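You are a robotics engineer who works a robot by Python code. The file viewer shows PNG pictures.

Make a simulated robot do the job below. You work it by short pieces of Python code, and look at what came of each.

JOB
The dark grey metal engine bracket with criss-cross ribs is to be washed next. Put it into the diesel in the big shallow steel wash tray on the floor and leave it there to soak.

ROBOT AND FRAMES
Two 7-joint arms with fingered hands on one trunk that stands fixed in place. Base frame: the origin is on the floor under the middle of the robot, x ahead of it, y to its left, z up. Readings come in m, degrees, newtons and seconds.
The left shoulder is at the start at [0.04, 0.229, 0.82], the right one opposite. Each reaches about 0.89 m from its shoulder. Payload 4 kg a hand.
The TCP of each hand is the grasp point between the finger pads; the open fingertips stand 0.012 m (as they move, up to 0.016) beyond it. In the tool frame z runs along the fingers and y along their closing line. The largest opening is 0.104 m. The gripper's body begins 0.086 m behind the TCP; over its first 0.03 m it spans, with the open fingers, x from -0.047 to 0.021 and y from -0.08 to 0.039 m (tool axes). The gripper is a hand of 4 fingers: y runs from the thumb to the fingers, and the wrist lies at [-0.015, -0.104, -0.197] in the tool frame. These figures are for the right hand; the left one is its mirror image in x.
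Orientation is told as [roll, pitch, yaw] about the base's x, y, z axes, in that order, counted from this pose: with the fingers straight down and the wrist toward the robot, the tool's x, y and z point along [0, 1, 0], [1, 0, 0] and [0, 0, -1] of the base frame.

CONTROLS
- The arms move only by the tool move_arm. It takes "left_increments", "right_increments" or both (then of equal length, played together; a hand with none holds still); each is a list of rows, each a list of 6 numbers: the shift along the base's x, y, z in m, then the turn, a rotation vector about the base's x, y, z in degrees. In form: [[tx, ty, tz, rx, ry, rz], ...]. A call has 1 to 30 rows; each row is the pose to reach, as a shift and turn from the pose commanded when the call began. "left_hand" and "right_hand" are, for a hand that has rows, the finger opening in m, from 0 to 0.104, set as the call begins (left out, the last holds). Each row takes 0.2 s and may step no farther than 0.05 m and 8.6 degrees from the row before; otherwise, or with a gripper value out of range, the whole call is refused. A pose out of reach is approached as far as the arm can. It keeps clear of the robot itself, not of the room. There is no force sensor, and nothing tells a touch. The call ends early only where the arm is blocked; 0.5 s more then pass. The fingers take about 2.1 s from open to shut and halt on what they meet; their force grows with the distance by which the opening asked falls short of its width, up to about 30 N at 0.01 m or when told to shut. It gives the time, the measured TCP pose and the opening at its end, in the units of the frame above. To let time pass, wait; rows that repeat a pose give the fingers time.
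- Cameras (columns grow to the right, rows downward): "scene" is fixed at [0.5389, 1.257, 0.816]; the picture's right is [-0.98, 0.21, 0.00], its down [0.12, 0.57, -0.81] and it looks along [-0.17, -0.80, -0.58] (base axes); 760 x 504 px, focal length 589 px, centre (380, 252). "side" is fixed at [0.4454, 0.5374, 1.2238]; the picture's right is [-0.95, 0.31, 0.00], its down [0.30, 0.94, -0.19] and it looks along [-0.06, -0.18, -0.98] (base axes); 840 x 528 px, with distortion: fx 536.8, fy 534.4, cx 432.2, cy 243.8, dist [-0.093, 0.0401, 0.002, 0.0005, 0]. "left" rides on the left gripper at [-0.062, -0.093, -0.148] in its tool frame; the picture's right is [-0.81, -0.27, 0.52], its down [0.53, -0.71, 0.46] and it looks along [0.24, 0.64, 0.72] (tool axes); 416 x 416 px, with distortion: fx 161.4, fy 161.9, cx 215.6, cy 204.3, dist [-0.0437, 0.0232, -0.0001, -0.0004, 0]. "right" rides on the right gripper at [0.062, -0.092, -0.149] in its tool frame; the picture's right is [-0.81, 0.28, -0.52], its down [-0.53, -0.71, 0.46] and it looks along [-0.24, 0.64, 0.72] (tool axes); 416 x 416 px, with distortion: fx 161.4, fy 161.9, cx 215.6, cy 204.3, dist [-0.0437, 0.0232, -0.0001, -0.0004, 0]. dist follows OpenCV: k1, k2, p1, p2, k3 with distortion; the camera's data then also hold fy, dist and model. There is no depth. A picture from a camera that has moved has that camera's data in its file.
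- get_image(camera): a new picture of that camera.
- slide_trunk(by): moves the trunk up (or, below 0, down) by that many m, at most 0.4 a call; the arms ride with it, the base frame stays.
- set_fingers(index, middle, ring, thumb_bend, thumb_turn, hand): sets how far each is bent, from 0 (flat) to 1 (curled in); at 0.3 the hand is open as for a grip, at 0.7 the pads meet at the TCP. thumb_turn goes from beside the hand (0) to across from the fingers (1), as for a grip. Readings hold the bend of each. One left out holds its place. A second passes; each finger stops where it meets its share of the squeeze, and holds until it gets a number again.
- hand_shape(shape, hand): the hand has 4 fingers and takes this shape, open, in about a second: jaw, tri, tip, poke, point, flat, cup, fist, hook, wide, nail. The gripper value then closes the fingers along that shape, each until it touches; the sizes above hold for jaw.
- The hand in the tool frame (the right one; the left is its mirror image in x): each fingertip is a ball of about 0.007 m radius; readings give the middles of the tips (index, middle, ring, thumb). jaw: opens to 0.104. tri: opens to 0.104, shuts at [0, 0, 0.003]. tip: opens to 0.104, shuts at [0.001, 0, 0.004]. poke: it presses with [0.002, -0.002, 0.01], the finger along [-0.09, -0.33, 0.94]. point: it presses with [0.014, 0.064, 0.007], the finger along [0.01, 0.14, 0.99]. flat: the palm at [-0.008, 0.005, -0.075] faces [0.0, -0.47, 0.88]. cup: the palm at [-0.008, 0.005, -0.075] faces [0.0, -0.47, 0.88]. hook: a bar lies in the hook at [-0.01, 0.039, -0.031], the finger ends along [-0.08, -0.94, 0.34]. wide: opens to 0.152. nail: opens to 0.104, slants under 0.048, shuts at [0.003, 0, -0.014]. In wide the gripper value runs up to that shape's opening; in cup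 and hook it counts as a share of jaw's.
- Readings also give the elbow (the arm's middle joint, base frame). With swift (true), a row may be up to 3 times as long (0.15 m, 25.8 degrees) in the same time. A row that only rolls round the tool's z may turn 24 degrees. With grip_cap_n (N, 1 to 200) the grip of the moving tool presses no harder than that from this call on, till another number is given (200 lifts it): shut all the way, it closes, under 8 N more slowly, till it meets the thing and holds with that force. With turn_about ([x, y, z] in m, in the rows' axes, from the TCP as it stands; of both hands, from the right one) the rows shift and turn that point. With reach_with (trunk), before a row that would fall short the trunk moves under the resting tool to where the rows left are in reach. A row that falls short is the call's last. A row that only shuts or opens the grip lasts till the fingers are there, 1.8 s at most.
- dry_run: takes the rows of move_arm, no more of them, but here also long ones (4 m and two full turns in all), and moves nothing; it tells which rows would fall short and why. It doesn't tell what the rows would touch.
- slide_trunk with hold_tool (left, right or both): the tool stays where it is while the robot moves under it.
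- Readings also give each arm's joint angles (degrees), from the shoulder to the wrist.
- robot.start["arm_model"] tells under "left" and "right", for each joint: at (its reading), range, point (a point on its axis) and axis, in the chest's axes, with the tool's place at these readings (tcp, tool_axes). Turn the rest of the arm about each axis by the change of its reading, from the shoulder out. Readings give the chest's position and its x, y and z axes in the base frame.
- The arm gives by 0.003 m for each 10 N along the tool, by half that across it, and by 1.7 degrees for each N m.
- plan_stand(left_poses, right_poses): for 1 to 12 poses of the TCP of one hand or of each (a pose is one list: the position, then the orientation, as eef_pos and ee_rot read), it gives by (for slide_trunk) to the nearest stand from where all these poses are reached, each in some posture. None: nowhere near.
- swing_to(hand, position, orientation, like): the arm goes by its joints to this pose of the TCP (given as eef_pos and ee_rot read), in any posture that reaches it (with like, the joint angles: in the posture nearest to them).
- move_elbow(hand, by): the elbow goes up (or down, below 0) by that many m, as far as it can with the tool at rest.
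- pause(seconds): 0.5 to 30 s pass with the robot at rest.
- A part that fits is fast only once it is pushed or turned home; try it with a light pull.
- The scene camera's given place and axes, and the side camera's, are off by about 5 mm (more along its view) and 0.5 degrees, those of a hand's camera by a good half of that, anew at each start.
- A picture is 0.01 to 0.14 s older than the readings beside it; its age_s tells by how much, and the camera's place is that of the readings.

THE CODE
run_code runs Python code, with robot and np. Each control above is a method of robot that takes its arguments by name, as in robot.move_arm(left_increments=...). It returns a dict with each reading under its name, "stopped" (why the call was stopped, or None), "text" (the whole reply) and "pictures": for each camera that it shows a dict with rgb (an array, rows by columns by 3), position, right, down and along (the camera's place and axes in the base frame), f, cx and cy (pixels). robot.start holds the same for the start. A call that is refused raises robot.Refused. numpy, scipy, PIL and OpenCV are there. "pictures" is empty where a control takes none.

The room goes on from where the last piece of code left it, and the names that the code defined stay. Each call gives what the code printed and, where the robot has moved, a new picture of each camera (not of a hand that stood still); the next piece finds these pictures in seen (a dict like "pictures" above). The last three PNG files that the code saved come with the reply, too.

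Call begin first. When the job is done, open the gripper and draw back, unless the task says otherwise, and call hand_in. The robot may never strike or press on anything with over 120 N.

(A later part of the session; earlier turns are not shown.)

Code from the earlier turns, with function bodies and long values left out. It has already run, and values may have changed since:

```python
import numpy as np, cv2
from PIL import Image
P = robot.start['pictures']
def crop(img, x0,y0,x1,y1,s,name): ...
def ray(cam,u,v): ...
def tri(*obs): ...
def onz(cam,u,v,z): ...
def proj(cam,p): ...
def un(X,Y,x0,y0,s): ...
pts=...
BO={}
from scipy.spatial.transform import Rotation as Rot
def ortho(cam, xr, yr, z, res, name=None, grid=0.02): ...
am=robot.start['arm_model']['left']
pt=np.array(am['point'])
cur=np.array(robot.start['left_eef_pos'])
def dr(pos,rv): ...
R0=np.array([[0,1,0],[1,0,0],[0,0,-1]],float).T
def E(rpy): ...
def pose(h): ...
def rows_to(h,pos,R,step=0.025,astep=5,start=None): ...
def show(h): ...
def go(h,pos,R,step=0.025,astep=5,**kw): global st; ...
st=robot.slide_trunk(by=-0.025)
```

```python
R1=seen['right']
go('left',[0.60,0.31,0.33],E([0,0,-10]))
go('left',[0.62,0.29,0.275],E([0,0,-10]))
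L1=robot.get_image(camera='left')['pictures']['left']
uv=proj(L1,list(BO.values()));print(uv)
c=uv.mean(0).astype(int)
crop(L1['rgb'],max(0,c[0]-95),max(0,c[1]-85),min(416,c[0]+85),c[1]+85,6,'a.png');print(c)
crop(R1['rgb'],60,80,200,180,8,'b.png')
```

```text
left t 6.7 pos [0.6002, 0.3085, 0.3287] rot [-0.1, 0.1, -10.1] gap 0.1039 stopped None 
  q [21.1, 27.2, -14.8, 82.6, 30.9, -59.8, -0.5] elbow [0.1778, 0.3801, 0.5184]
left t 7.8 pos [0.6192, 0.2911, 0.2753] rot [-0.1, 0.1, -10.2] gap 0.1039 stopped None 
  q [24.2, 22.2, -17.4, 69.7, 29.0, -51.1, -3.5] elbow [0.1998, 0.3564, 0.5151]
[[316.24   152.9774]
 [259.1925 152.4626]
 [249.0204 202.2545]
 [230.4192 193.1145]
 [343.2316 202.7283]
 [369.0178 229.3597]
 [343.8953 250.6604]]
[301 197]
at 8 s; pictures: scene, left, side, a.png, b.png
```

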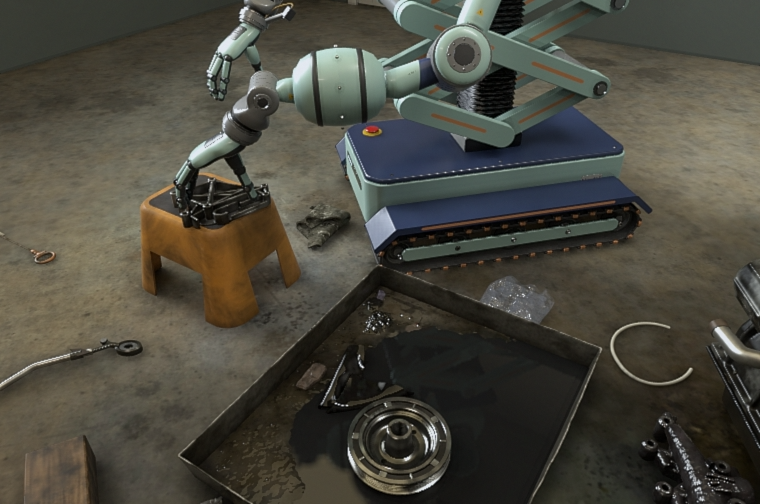

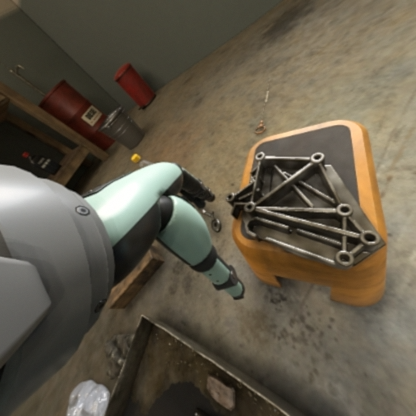

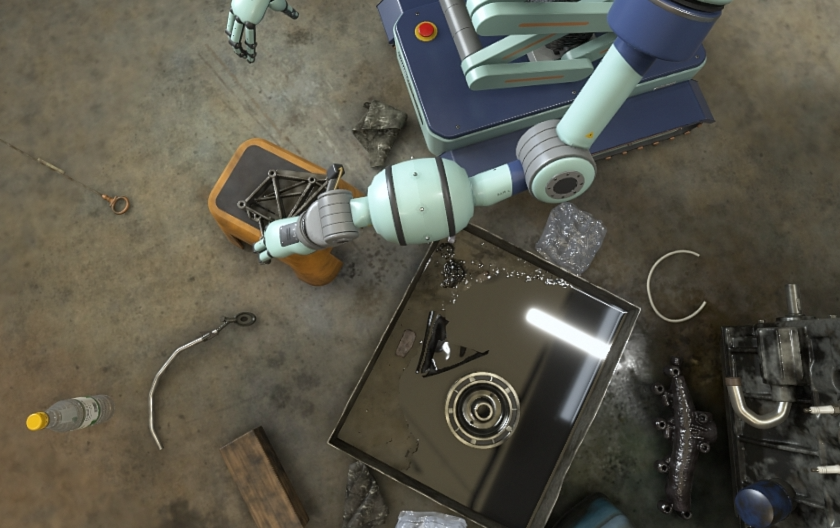

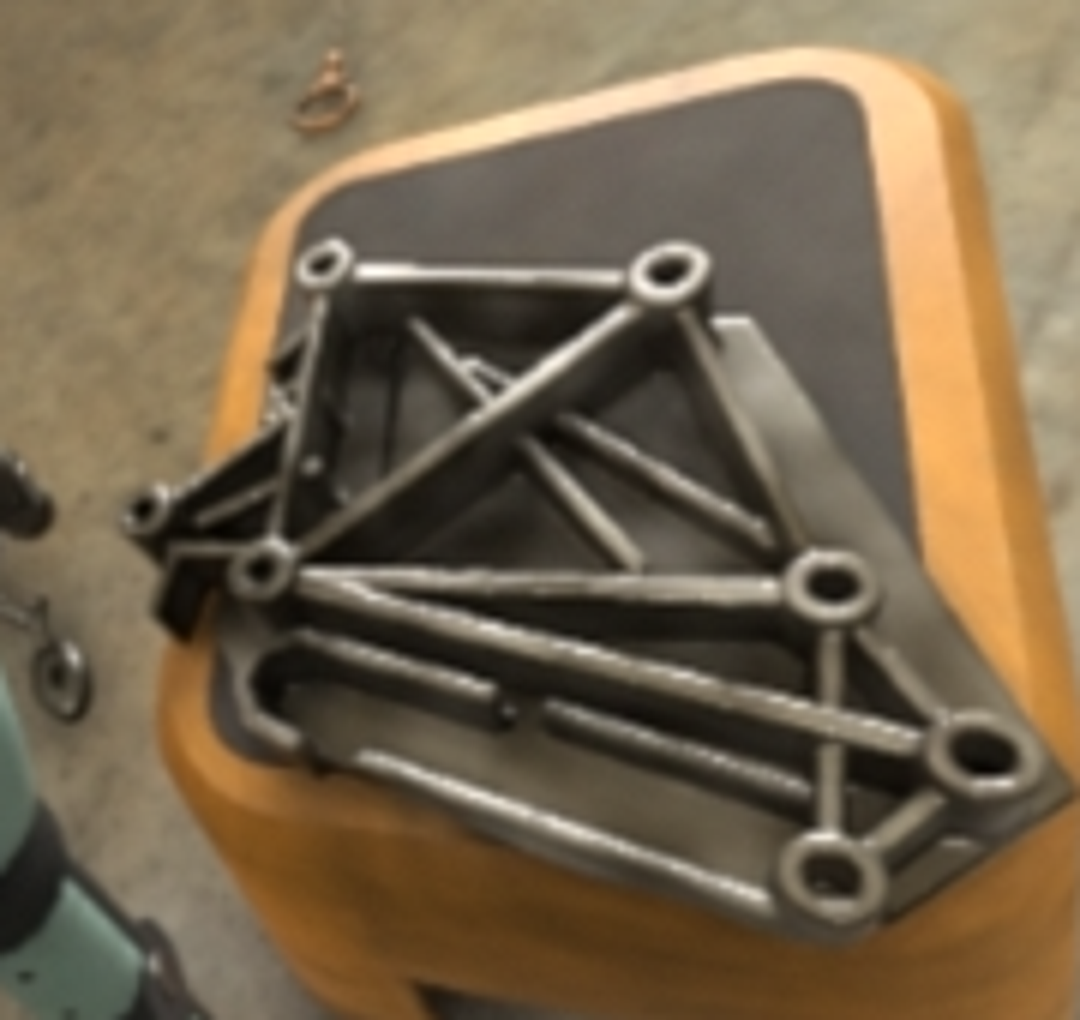

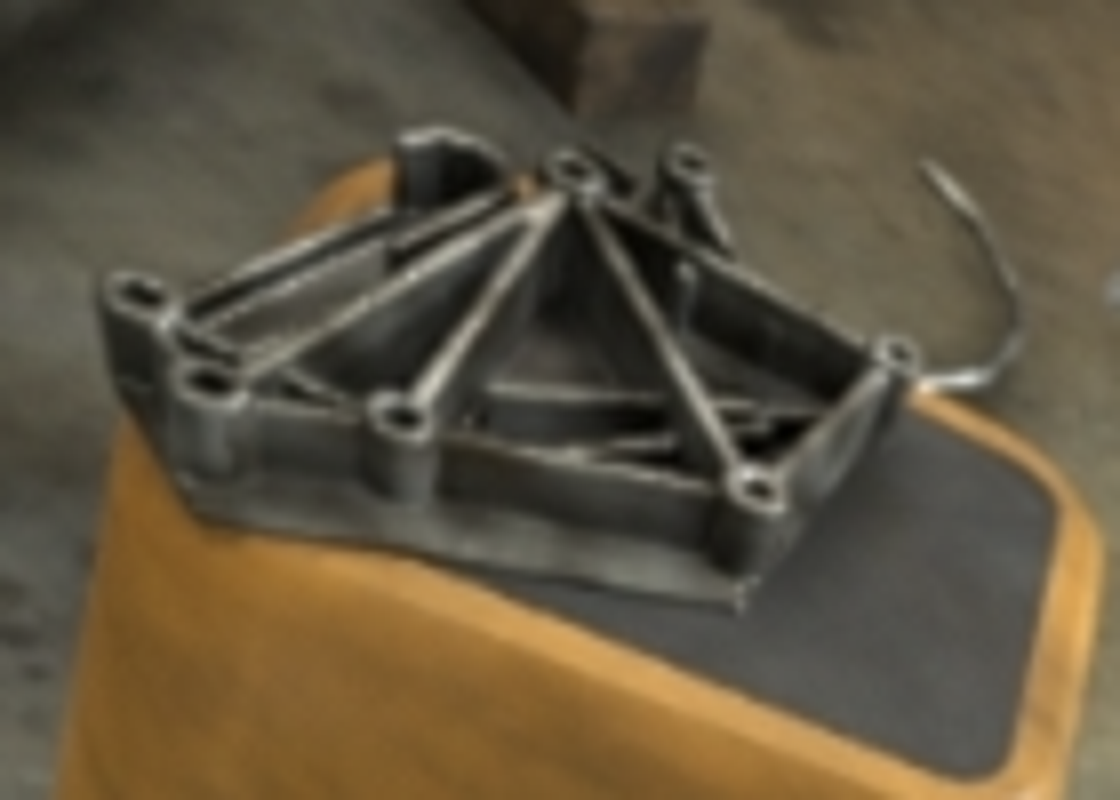

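```python
cL=lambda X,Y:(L1,*un(X,Y,206,112,6))
cR1=lambda X,Y:(R1,*un(X,Y,60,80,8))
cR0=lambda X,Y:(P['right'],*un(X,Y,0,160,6))
cS=lambda X,Y:(P['side'],*un(X,Y,200,130,6))
cC=lambda X,Y:(P['scene'],*un(X,Y,130,160,6))
o={'A':[(670,272),(757,486),(665,432)],'B':[(325,263),(897,355),(688,205)],'C':[(262,570),(572,170),(328,228)],'D':[(147,513),(687,162),(407,123)],'E':[(830,587),(400,413),(363,587)],'F':[(983,755),(211,381),(190,697)],'G':[(831,877),(142,293),(45,656)]}
B2={}
for k,(a,b,c) in o.items():
    p,e=tri(cL(*a),cR1(*b),cR0(*c));B2[k]=p
    p2,e2=tri(cL(*a),cR1(*b),cR0(*c),cS(*pts[k][0]),cC(*pts[k][1]))
    print(k,p,np.round(e,4),p2,np.round(e2,4))
feat={'Uend':[(497,692),(392,247),(228,412)],'plateA':[(750,320),(745,597),(692,487)],'Uouter_end':[(295,742),(402,143),(142,295)]}
for k,(a,b,c) in feat.items():
    p,e=tri(cL(*a),cR1(*b),cR0(*c));B2[k]=p;print(k,p,np.round(e,4))
t=B2['B']-B2['A'];t[2]=0;t/=np.linalg.norm(t);n=np.array([-t[1],t[0],0]);print(np.degrees(np.arctan2(t[1],t[0])))
for k,p in B2.items(): print(k,round((p-B2['A'])@t,4),round((p-B2['A'])@n,4),round(p[2],4))
```

```text
A [0.639  0.1342 0.2348] [0.0009 0.0005 0.0013] [0.6434 0.133  0.2329] [0.0035 0.0039 0.004  0.0054 0.0106]
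B [0.7095 0.1759 0.2371] [0.002  0.001  0.0029] [0.7154 0.1755 0.2345] [0.0043 0.0044 0.0045 0.0051 0.0098]
C [0.6449 0.242  0.2395] [0.0013 0.0012 0.0021] [0.6498 0.2425 0.2368] [0.0033 0.0045 0.004  0.0041 0.0102]
D [0.6858 0.2547 0.2354] [0.0023 0.0009 0.003 ] [0.6916 0.2555 0.2321] [0.0043 0.0046 0.0043 0.005  0.0097]
E [0.5699 0.1693 0.2299] [0.0011 0.001  0.0005] [0.5729 0.168  0.2302] [0.0021 0.0042 0.0035 0.0044 0.0105]
F [0.5371 0.1785 0.2316] [0.0015 0.0011 0.0008] [0.5398 0.1771 0.2324] [0.0017 0.0039 0.0036 0.0044 0.0098]
G [0.5361 0.2068 0.2286] [0.0017 0.0014 0.0011] [0.5384 0.2055 0.2298] [0.0013 0.004  0.0033 0.0036 0.0095]
Uend [0.5931 0.2237 0.2293] [0.0016 0.0021 0.0024]
plateA [0.6339 0.1204 0.2089] [0.0022 0.0005 0.002 ]
Uouter_end [0.6113 0.2606 0.2295] [0.0013 0.0015 0.0017]
30.604579373146322
A 0.0 0.0 0.2348
B 0.0819 -0.0 0.2371
C 0.0599 0.0898 0.2395
D 0.1016 0.0799 0.2354
E -0.0416 0.0654 0.2299
F -0.0651 0.09 0.2316
G -0.0517 0.1149 0.2286
Uend 0.006 0.1004 0.2293
plateA -0.0115 -0.0093 0.2089
Uouter_end 0.0405 0.1229 0.2295
at 8 s; pictures: none, as the robot has not moved
```

```python
Rg=Rot.from_rotvec(-9*n,degrees=True)*E([0,0,-59.4])
A=B2['A'].copy()
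G=A+0.024*t+0.05*n;G[2]=0.22
print(G,Rg.as_euler('xyz',degrees=True))
go('left',[0.62,0.27,0.32],E([0,0,-15]))
st=robot.hand_shape(shape='wide',hand='left');print(st['left_fingertips'],st['left_finger_gap'])
go('left',[G[0],G[1],0.30],Rg,left_hand=0.13)
print(st['left_fingertips'])
print(robot.dry_run(left_increments=rows_to('left',G-[0,0,0.008],Rg))['text'])
```

```text
[0.6342 0.1895 0.22  ] [  9.       0.0007 -59.3999]
left t 8.5 pos [0.6181, 0.2707, 0.3206] rot [0.5, -0.2, -14.8] gap 0.1039 stopped None 
  q [24.9, 23.8, -18.3, 77.8, 30.8, -58.0, -4.1] elbow [0.1978, 0.3596, 0.519]
[[-0.0059, 0.0822, -0.0135], [0.0108, 0.0823, -0.0119], [0.0284, 0.0825, -0.0149], [0.0011, -0.0829, -0.0143]] 0.1505
left t 11.9 pos [0.6361, 0.1903, 0.2999] rot [8.9, -0.3, -59.5] gap 0.1299 stopped None 
  q [35.8, 20.6, -30.5, 61.3, 57.1, -55.7, -56.3] elbow [0.255, 0.3374, 0.544]
[[-0.0067, 0.0722, -0.0052], [0.0111, 0.0717, -0.0041], [0.0282, 0.0734, -0.0078], [0.0002, -0.0721, -0.0049]]
every row is in reach
left fingertips at the last pose, as now bent (base frame): [[0.665, 0.124, 0.216], [0.679, 0.132, 0.218], [0.694, 0.14, 0.224], [0.596, 0.25, 0.217]]
at 12 s; pictures: scene, left, side
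```

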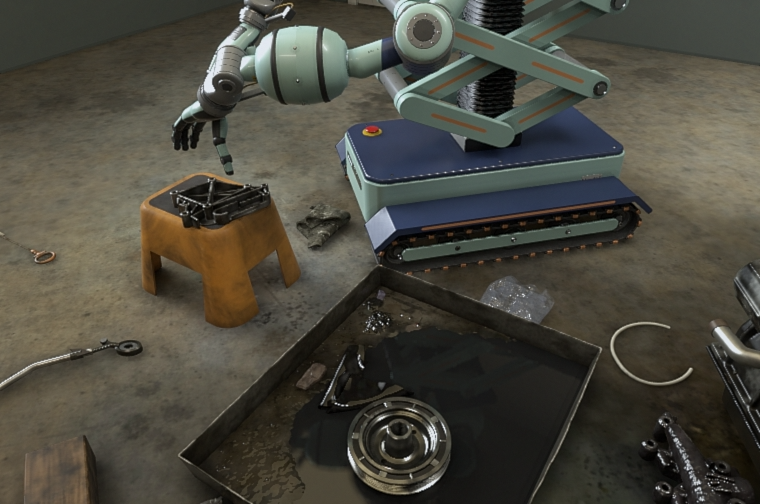

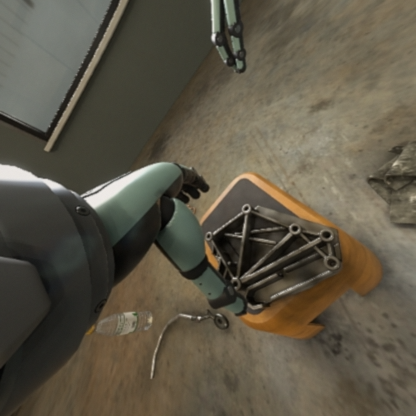

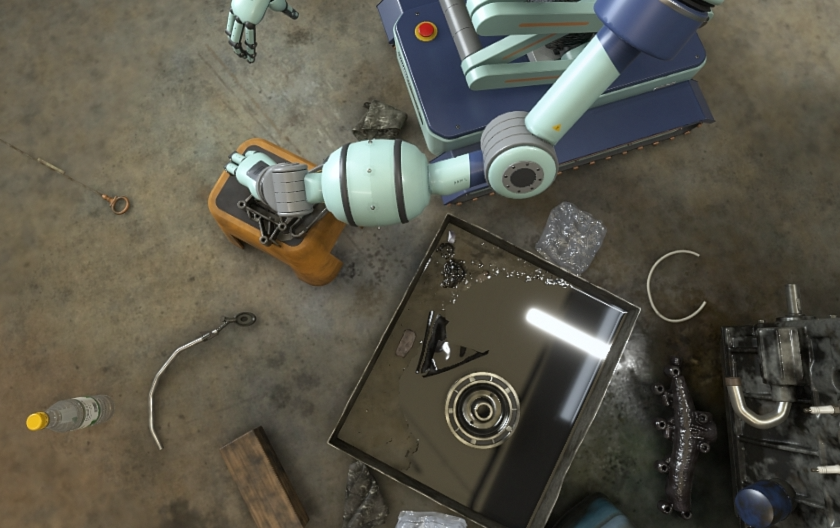

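```python
L2=seen['left']
def tips(h='left'):
    p,r=pose(h);return p+(r.as_matrix()@R0@np.array(st[h+'_fingertips']).T).T
def over(cam,box,s,name,pts_list):
    x0,y0,x1,y1=box
    im=np.array(Image.fromarray(cam['rgb'][y0:y1,x0:x1]).resize(((x1-x0)*s,(y1-y0)*s),Image.BICUBIC))
    for ps,col in pts_list:
        for u,v in proj(cam,ps):
            cv2.circle(im,(int((u-x0+.5)*s),int((v-y0+.5)*s)),3,col,-1)
    Image.fromarray(im).save(name)
def pic(c): return robot.get_image(camera=c)['pictures'][c]
go('left',[G[0],G[1],0.26],Rg)
L3=pic('left');R3=pic('right');C3=pic('scene');S3=pic('side');T3=tips();print(T3)
bs=[B2[k] for k in 'ABCDEFG']+[B2['Uend']]
ov=[(T3,(255,0,0)),(bs,(0,255,0))]
over(L3,(170,150,370,340),5,'a.png',ov)
over(R3,(60,50,200,180),8,'b.png',ov)
over(C3,(150,120,290,240),8,'c.png',ov)
```

```text
left t 12.9 pos [0.6321, 0.1891, 0.2593] rot [9.2, 0.0, -59.3] gap 0.1299 stopped None 
  q [35.7, 17.8, -30.6, 53.2, 58.4, -50.9, -62.4] elbow [0.2568, 0.3222, 0.5441]
[[0.6626 0.1232 0.2634]
 [0.6782 0.1312 0.2643]
 [0.6924 0.1396 0.2715]
 [0.5948 0.2508 0.2642]]
at 13 s; pictures: scene, left, side, a.png, b.png, c.png
```

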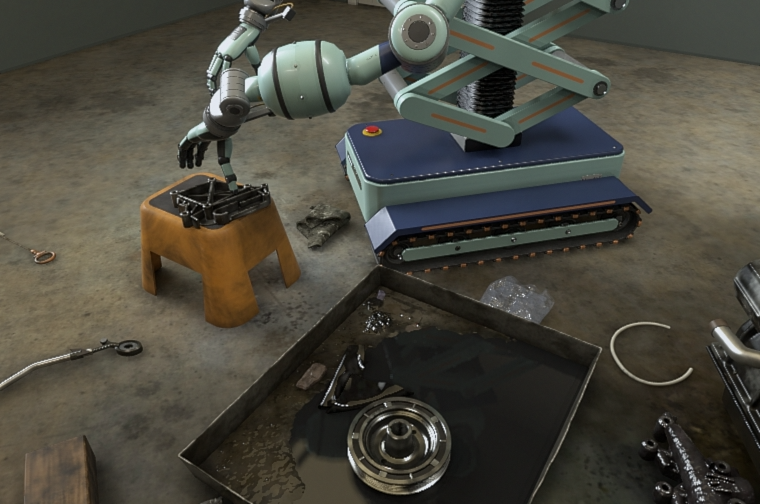

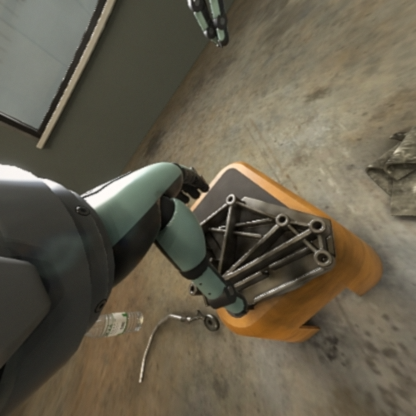

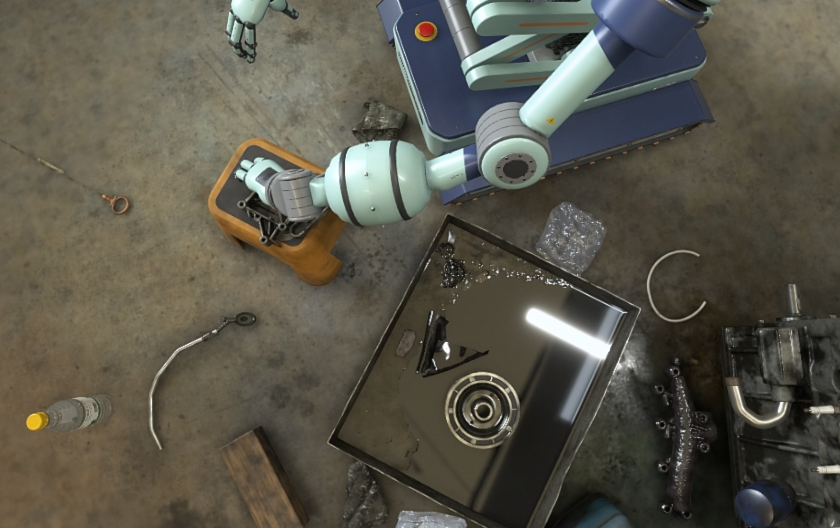

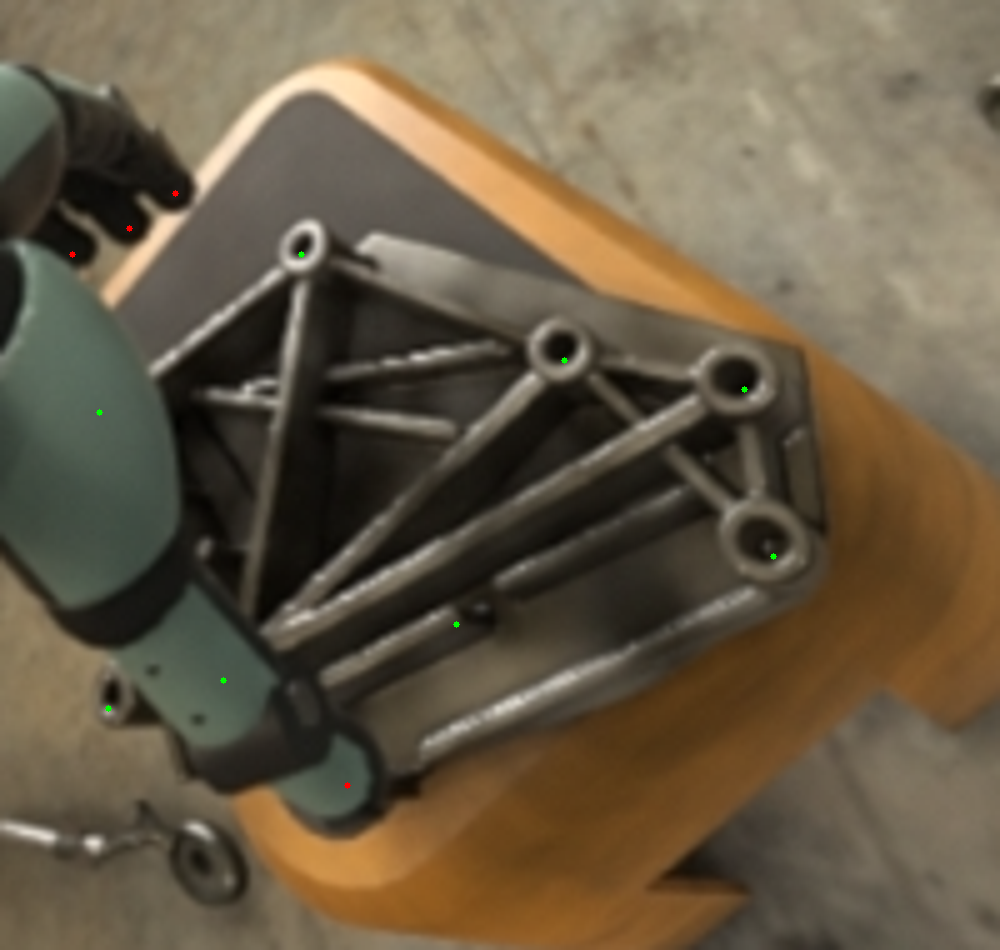

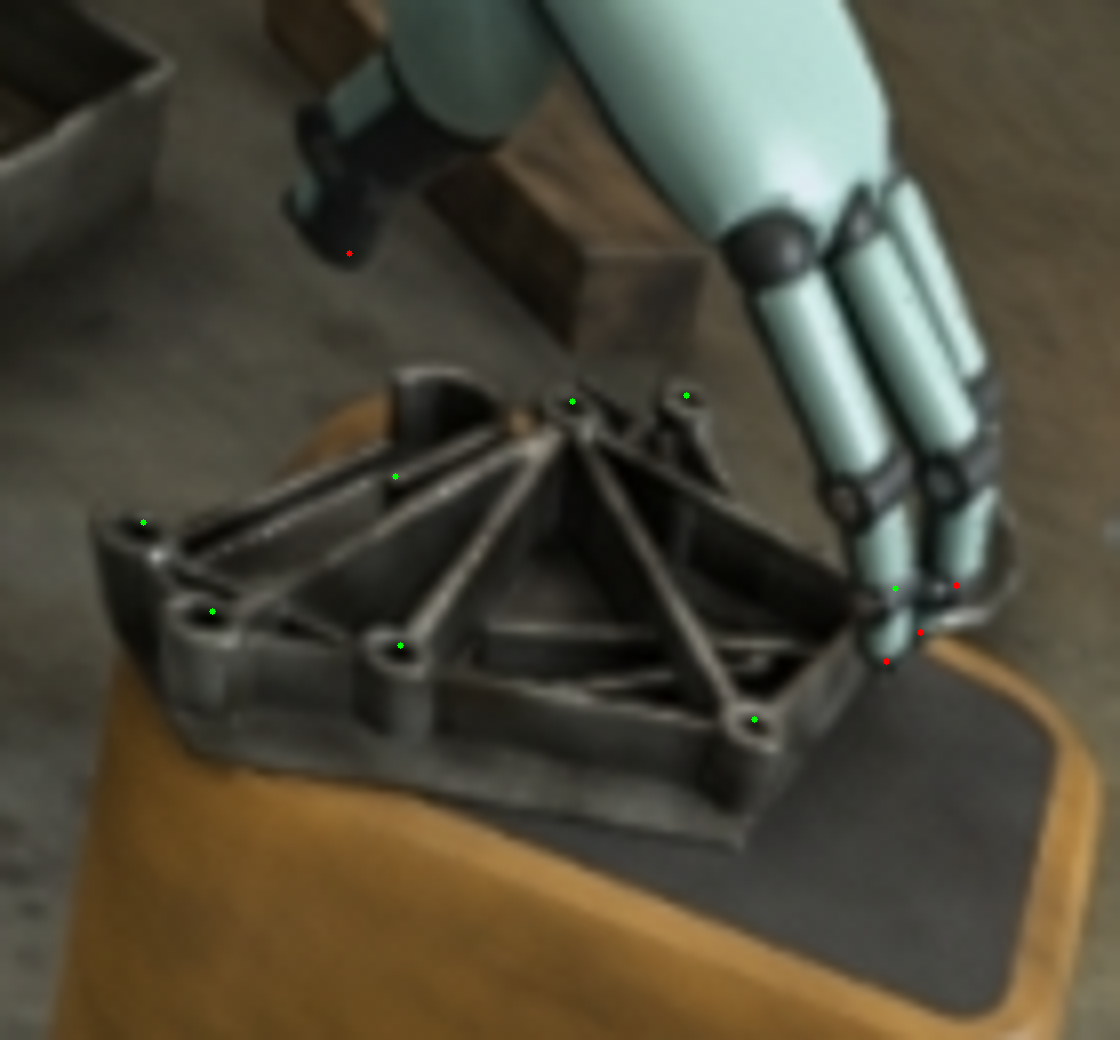

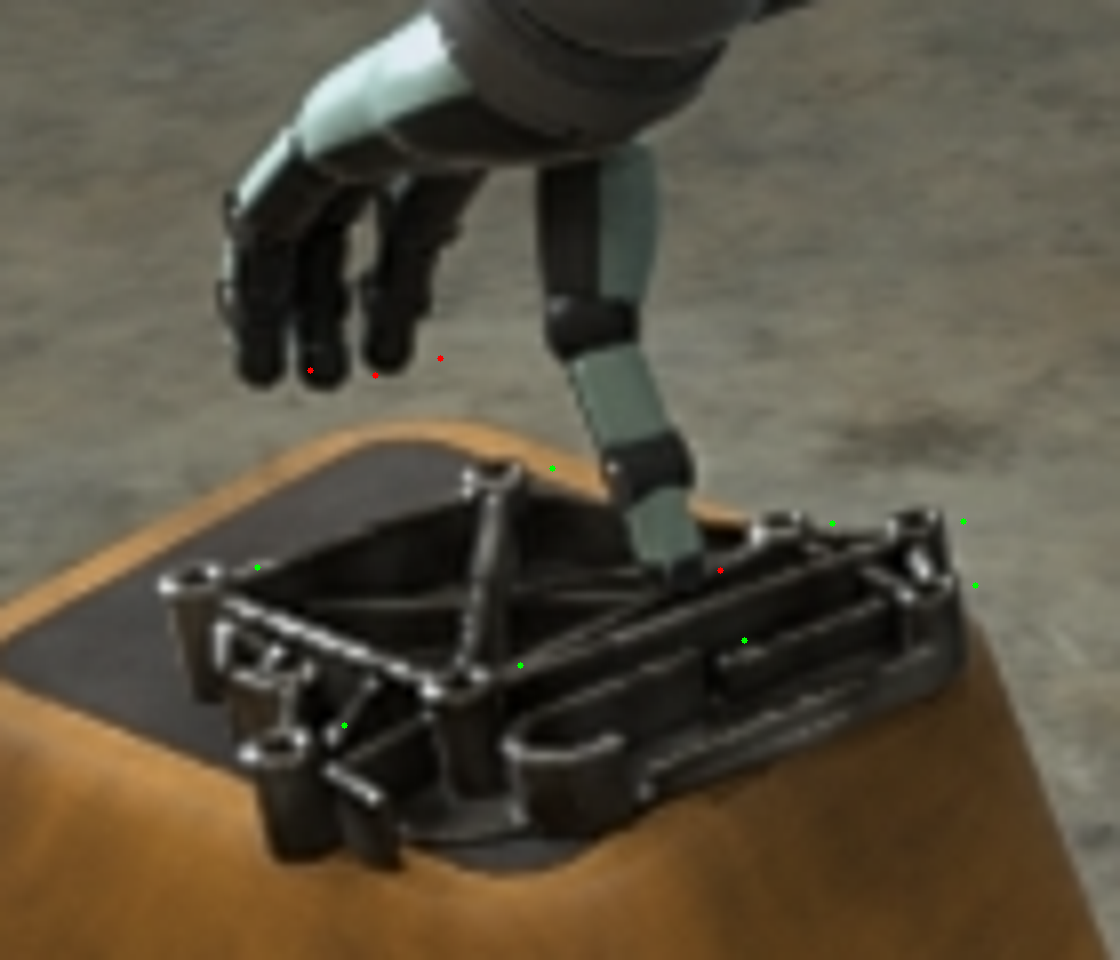

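```python
from scipy.optimize import least_squares
def adj(cam,x):
    M=np.stack([cam['right'],cam['down'],cam['along']],1)
    M2=M@Rot.from_rotvec(x[3:]).as_matrix()
    c=dict(cam);c['position']=np.array(cam['position'])+M@x[:3];c['right'],c['down'],c['along']=M2.T
    return c
obs=[] # camname, (cam,u,v), pointname or xyz, sigma
for k,(a,b,c) in list(o.items())+list(feat.items()):
    s_=0.4 if len(k)==1 else 1.0
    obs+=[('left',cL(*a),k,s_),('right',cR1(*b),k,s_),('right',cR0(*c),k,s_)]
for k in pts: obs+=[('side',cS(*pts[k][0]),k,.4),('scene',cC(*pts[k][1]),k,.4)]
cL3=lambda X,Y:(L3,*un(X,Y,170,150,5)); cR3=lambda X,Y:(R3,*un(X,Y,60,50,8)); cC3=lambda X,Y:(C3,*un(X,Y,150,120,8))
for k,a in dict(A=(303,246),D=(112,695),E=(560,347),F=(734,379),G=(763,540),Uend=(458,612)).items(): obs.append(('left',cL3(*a),k,.4 if len(k)==1 else 1))
for k,a in dict(A=(755,724),C=(570,407),D=(686,400),E=(398,650),F=(209,618),G=(141,530)).items(): obs.append(('right',cR3(*a),k,.4))
for i,a in enumerate([(172,187),(128,220),(73,244),(340,790)]): obs.append(('left',cL3(*a),T3[i],1.0))
for i,a in [(0,(885,638)),(3,(345,238))]: obs.append(('right',cR3(*a),T3[i],1.0))
for i,a in enumerate([(388,350),(323,366),(260,362),(675,567)]): obs.append(('scene',cC3(*a),T3[i],.7))
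for nm,(a,b) in dict(t1=((413,72),(379,265)),t2=((992,355),(601,348)),t3=((55,758),(179,455)),wh=((519,662),(399,427))).items():
    obs+=[('side',(P['side'],*un(*a,310,190,3)),nm,.7),('scene',(P['scene'],*b),nm,.7)]
    B2[nm]=tri((P['side'],*un(*a,310,190,3)),(P['scene'],*b))[0]
cn=['left','right','scene','side'];pn=list(B2)
sig={'left':[.003]*3+[.005]*3,'right':[.003]*3+[.005]*3,'scene':[.005,.005,.008]+[.009]*3,'side':[.005,.005,.008]+[.009]*3}
def res(x):
    r=[]
    for c,(cam,u,v),k,s_ in obs:
        i=cn.index(c);p=x[24+3*pn.index(k):27+3*pn.index(k)] if isinstance(k,str) else k
        r+=list((proj(adj(cam,x[6*i:6*i+6]),p)[0]-[u,v])/s_)
    for i,c in enumerate(cn): r+=list(x[6*i:6*i+6]/sig[c])
    return np.array(r)
sol=least_squares(res,np.r_[np.zeros(24),np.concatenate([B2[k] for k in pn])],x_scale=0.01)
CAL={c:sol.x[6*i:6*i+6] for i,c in enumerate(cn)};print(CAL,np.sqrt(np.mean(sol.fun**2)))
B3={k:sol.x[24+3*i:27+3*i] for i,k in enumerate(pn)}
t=(B3['B']-B3['A'])+(B3['C']-B3['F']);t[2]=0;t/=np.linalg.norm(t);n=np.array([-t[1],t[0],0]);print(np.degrees(np.arctan2(t[1],t[0])))
for k,p in B3.items(): print(k,p,round((p-B3['A'])@t,4),round((p-B3['A'])@n,4))
for p in T3: print('tip',round((p-B3['A'])@t,4),round((p-B3['A'])@n,4),p[2])
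for a,b in [((322,92),(420,92)),((100,440),(118,255)),((560,695),(505,412))]:
    print(tri((adj(P['side'],CAL['side']),*un(*a,200,130,6)),(adj(P['scene'],CAL['scene']),*un(*b,130,160,6))))
```

```text
{'left': array([ 0.0004,  0.0004, -0.0006, -0.0049, -0.001 , -0.0092]), 'right': array([-0.    ,  0.003 ,  0.0039,  0.0023,  0.0042, -0.0027]), 'scene': array([ 0.002 ,  0.0015,  0.0087, -0.0011,  0.0056,  0.0076]), 'side': array([-0.001 ,  0.0011,  0.0071, -0.0009,  0.0017, -0.0043])} 0.6159394221848394
30.999755013008397
A [0.6416 0.1313 0.2301] 0.0 0.0
B [0.713  0.1742 0.2321] 0.0834 0.0
C [0.6481 0.2413 0.2331] 0.0623 0.0909
D [0.6896 0.2543 0.229 ] 0.1045 0.0807
E [0.5716 0.1662 0.2254] -0.042 0.066
F [0.5385 0.1754 0.2269] -0.0656 0.0909
G [0.5372 0.2041 0.2236] -0.052 0.1161
Uend [0.5949 0.2219 0.2231] 0.0067 0.1017
plateA [0.6355 0.1172 0.2048] -0.0125 -0.009
Uouter_end [0.6138 0.26   0.2228] 0.0425 0.1246
t1 [0.3233 0.2747 0.0612] -0.199 0.2869
t2 [-0.0104  0.6017  0.0604] -0.3166 0.739
t3 [0.7113 0.6649 0.0597] 0.3346 0.4215
wh [0.3848 0.6977 0.0732] 0.0716 0.6178
tip 0.0138 -0.0177 0.26336190462084424
tip 0.0313 -0.0189 0.26426827838304345
tip 0.0479 -0.0191 0.271508312360479
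tip 0.0214 0.1265 0.264168943936396
(array([0.6707, 0.0489, 0.1997]), [0.0016180686704273426, 0.0016180686704274367])
(array([0.769 , 0.1451, 0.1998]), [0.00010335880547957293, 0.00010335880547923958])
(array([0.642 , 0.2762, 0.2019]), [0.0014416002397098892, 0.0014416002397099597])
at 13 s; pictures: none, as the robot has not moved
```

```python
A=B3['A'].copy()
Rg=Rot.from_rotvec(-9*n,degrees=True)*E([0,0,-59.0])
G=A+0.024*t+0.051*n;G[2]=0.217
def tn():
    for p in tips(): print('  tip',round((p-A)@t,4),round((p-A)@n,4),round(p[2],4))
go('left',[G[0],G[1],0.25],Rg,left_hand=0.12);st=robot.pause(seconds=0.5);tn()
go('left',[G[0],G[1],0.234],Rg,step=0.006);tn()
def look():
    global Lc,Rc,Cc
    Lc=adj(pic('left'),CAL['left']);Rc=adj(pic('right'),CAL['right']);Cc=adj(pic('scene'),CAL['scene'])
    ov=[(tips(),(255,0,0)),([B3[k] for k in 'ABCDEFG'],(0,255,0))]
    over(Lc,(170,130,370,340),5,'a.png',ov)
    over(Rc,(60,50,200,180),7,'b.png',ov)
    over(Cc,(150,120,290,240),7,'c.png',ov)
look()
```

```text
left t 13.5 pos [0.6381, 0.1874, 0.2508] rot [8.7, 0.3, -58.9] gap 0.1252 stopped None 
  q [37.2, 16.1, -30.6, 48.6, 58.8, -49.8, -64.2] elbow [0.2637, 0.3095, 0.5439]
  tip 0.0177 -0.012 0.2499
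  tip 0.035 -0.0142 0.2528
  tip 0.0504 -0.017 0.2575
  tip 0.0239 0.1139 0.2531
left t 15.1 pos [0.6373, 0.1887, 0.2341] rot [9.0, 0.0, -59.0] gap 0.1217 stopped None 
  q [37.5, 14.8, -30.0, 44.3, 60.5, -47.5, -68.4] elbow [0.2644, 0.3001, 0.5454]
  tip 0.0197 -0.015 0.2349
  tip 0.0372 -0.016 0.2375
  tip 0.0522 -0.0156 0.2418
  tip 0.0253 0.1188 0.2368
at 15 s; pictures: scene, left, side, a.png, b.png, c.png
```

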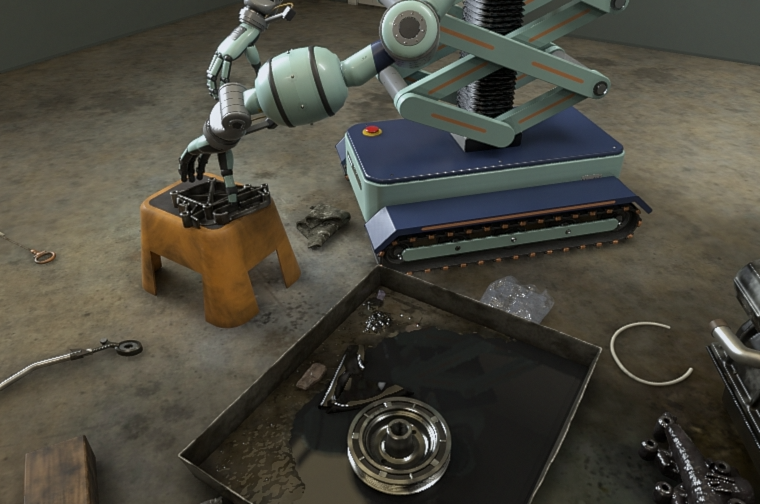

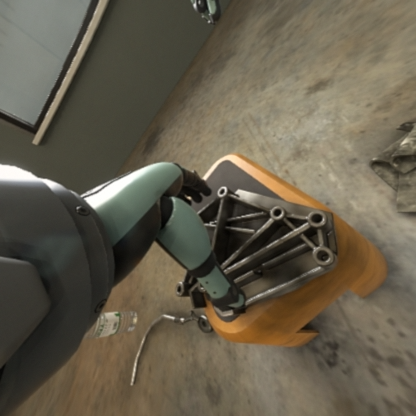

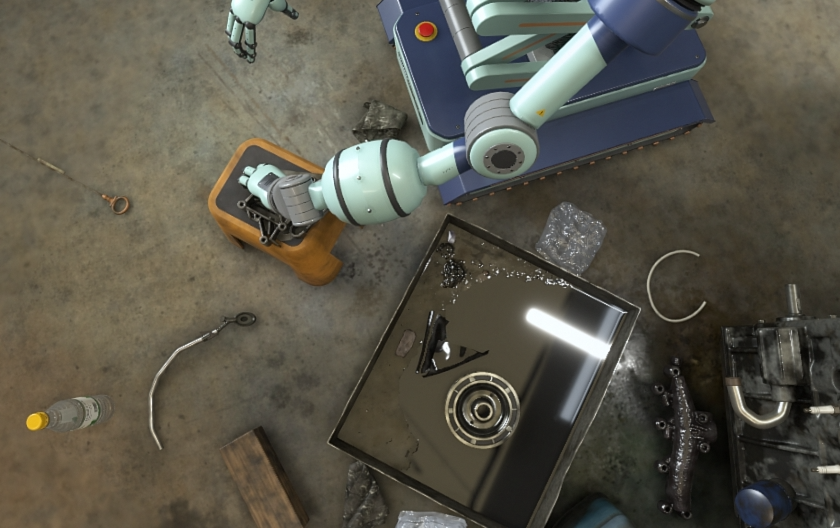

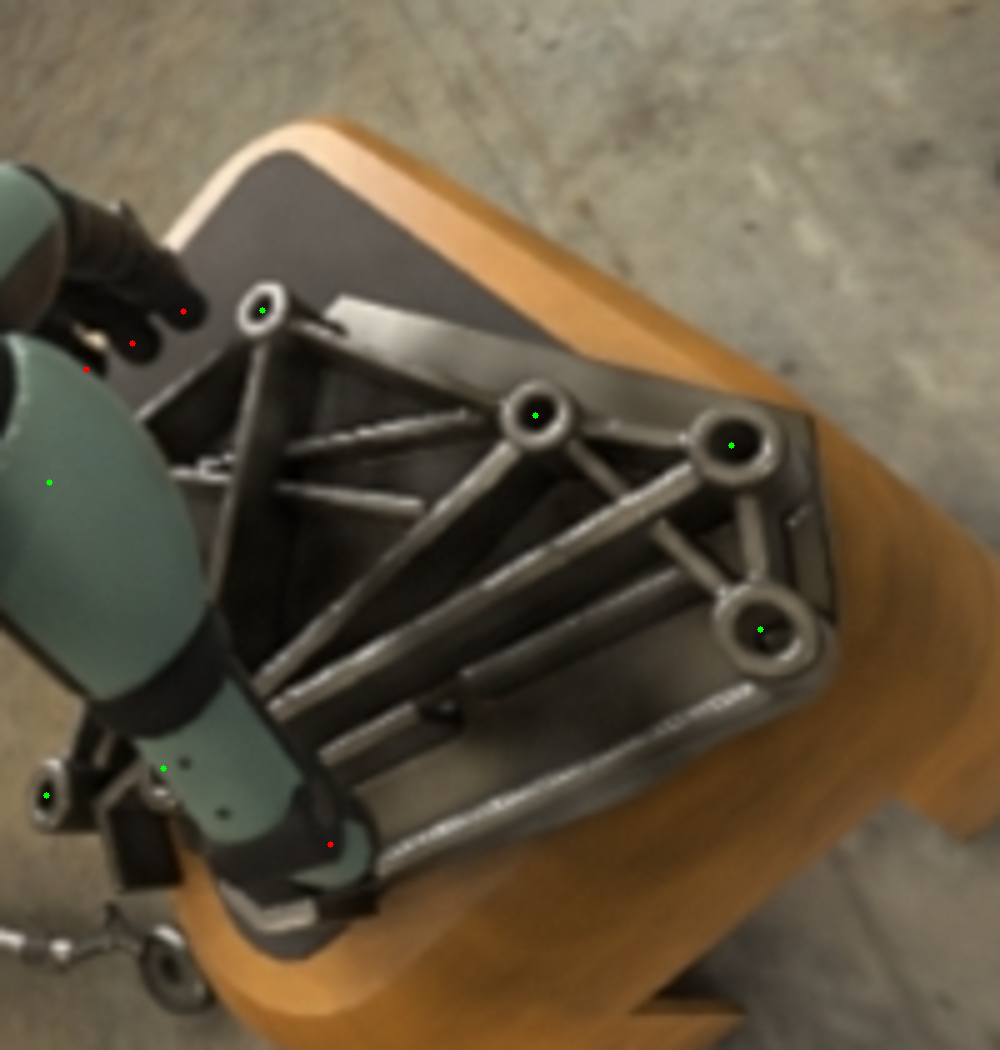

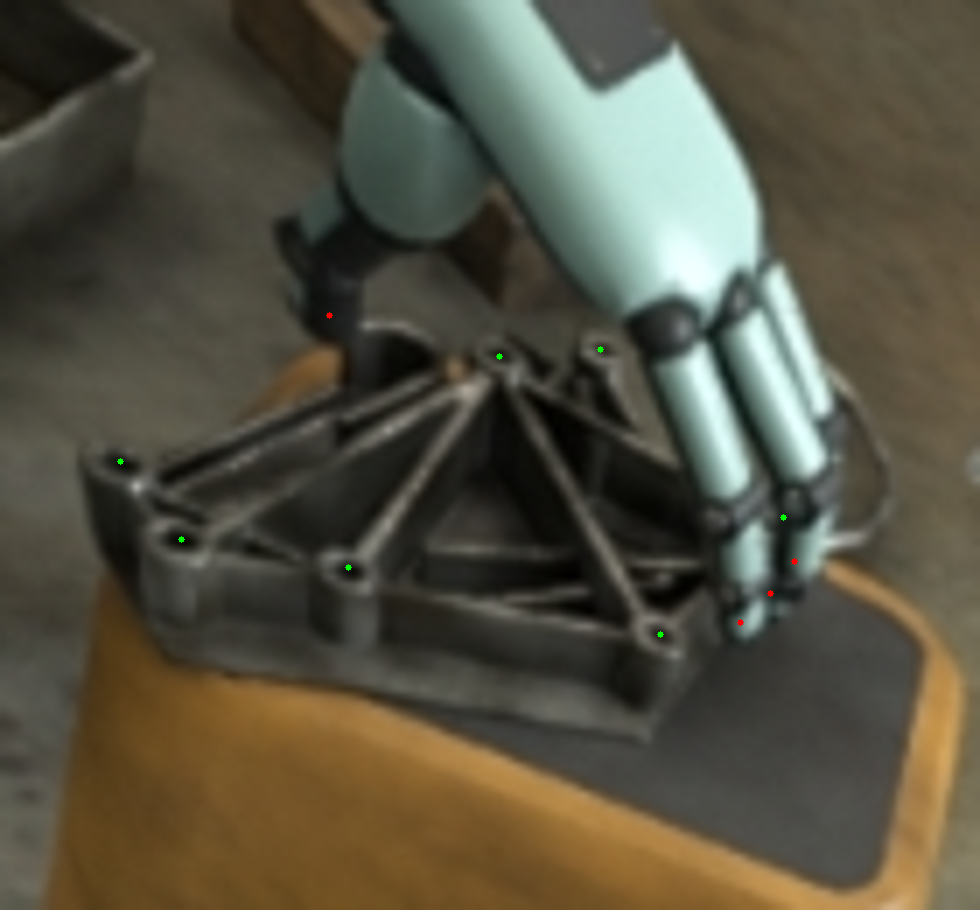

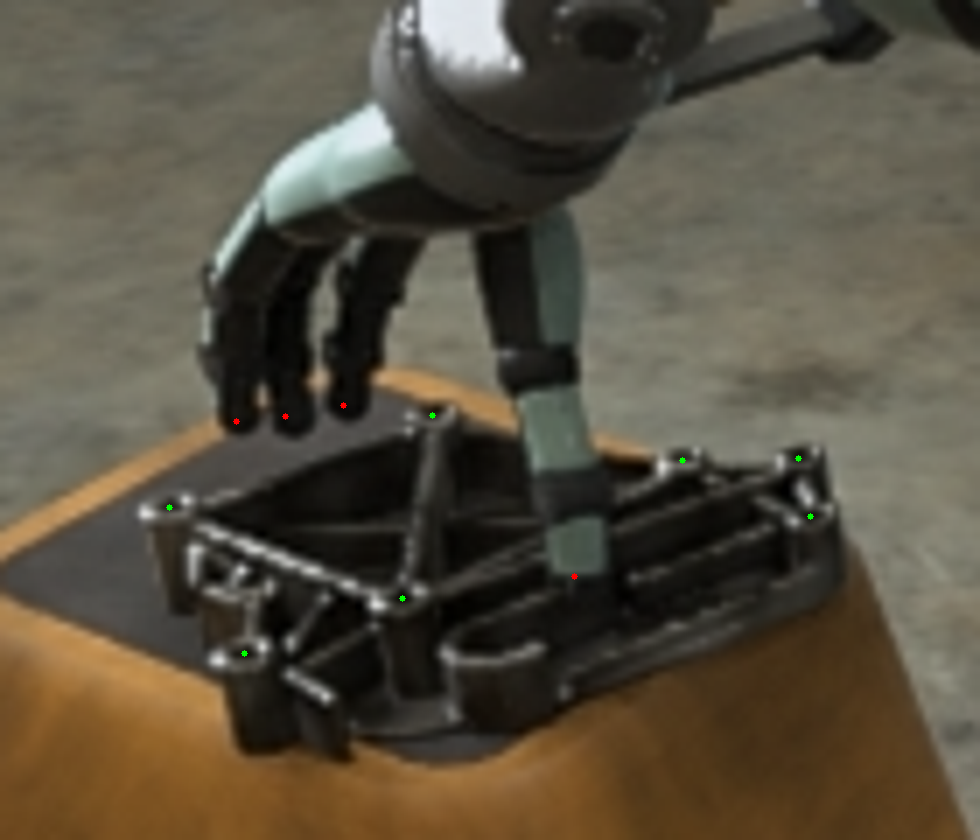

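```python
G=A+0.0225*t+0.0505*n;G[2]=0.217
go('left',G,Rg,step=0.004);tn()
st=robot.move_arm(left_increments=[[0]*6]*3,left_hand=0.108);show('left');tn()
st=robot.move_arm(left_increments=[[0]*6]*6,left_hand=0.085);show('left');tn();print(st['left_bend'])
look()
```

```text
left t 16.3 pos [0.6328, 0.1858, 0.2171] rot [9.0, 0.1, -59.0] gap 0.1217 stopped None 
  q [38.0, 13.1, -29.5, 39.6, 61.7, -45.4, -72.2] elbow [0.2682, 0.29, 0.547]
  tip 0.0143 -0.0151 0.2178
  tip 0.0319 -0.0161 0.2204
  tip 0.0469 -0.0158 0.2247
  tip 0.0199 0.1187 0.22
left t 18.0 pos [0.6344, 0.1851, 0.2208] rot [9.0, -0.2, -59.0] gap 0.1076 stopped None 
  q [37.9, 13.2, -29.4, 39.9, 61.9, -45.5, -72.1] elbow [0.2754, 0.2915, 0.5444]
  tip 0.0161 -0.0111 0.2176
  tip 0.0332 -0.0094 0.2186
  tip 0.0488 -0.0085 0.2253
  tip 0.0212 0.111 0.2195
left t 19.6 pos [0.6354, 0.1848, 0.222] rot [9.2, 0.3, -59.0] gap 0.0994 stopped None 
  q [38.2, 13.2, -29.8, 40.1, 61.1, -45.7, -71.1] elbow [0.2691, 0.2921, 0.5437]
  tip 0.0168 -0.0064 0.2168
  tip 0.0341 -0.0062 0.2194
  tip 0.0491 -0.0075 0.2242
  tip 0.0238 0.1083 0.2201
[0.33, 0.33, 0.33, 0.3, 0.98]
at 20 s; pictures: scene, left, side, a.png, b.png, c.png
```

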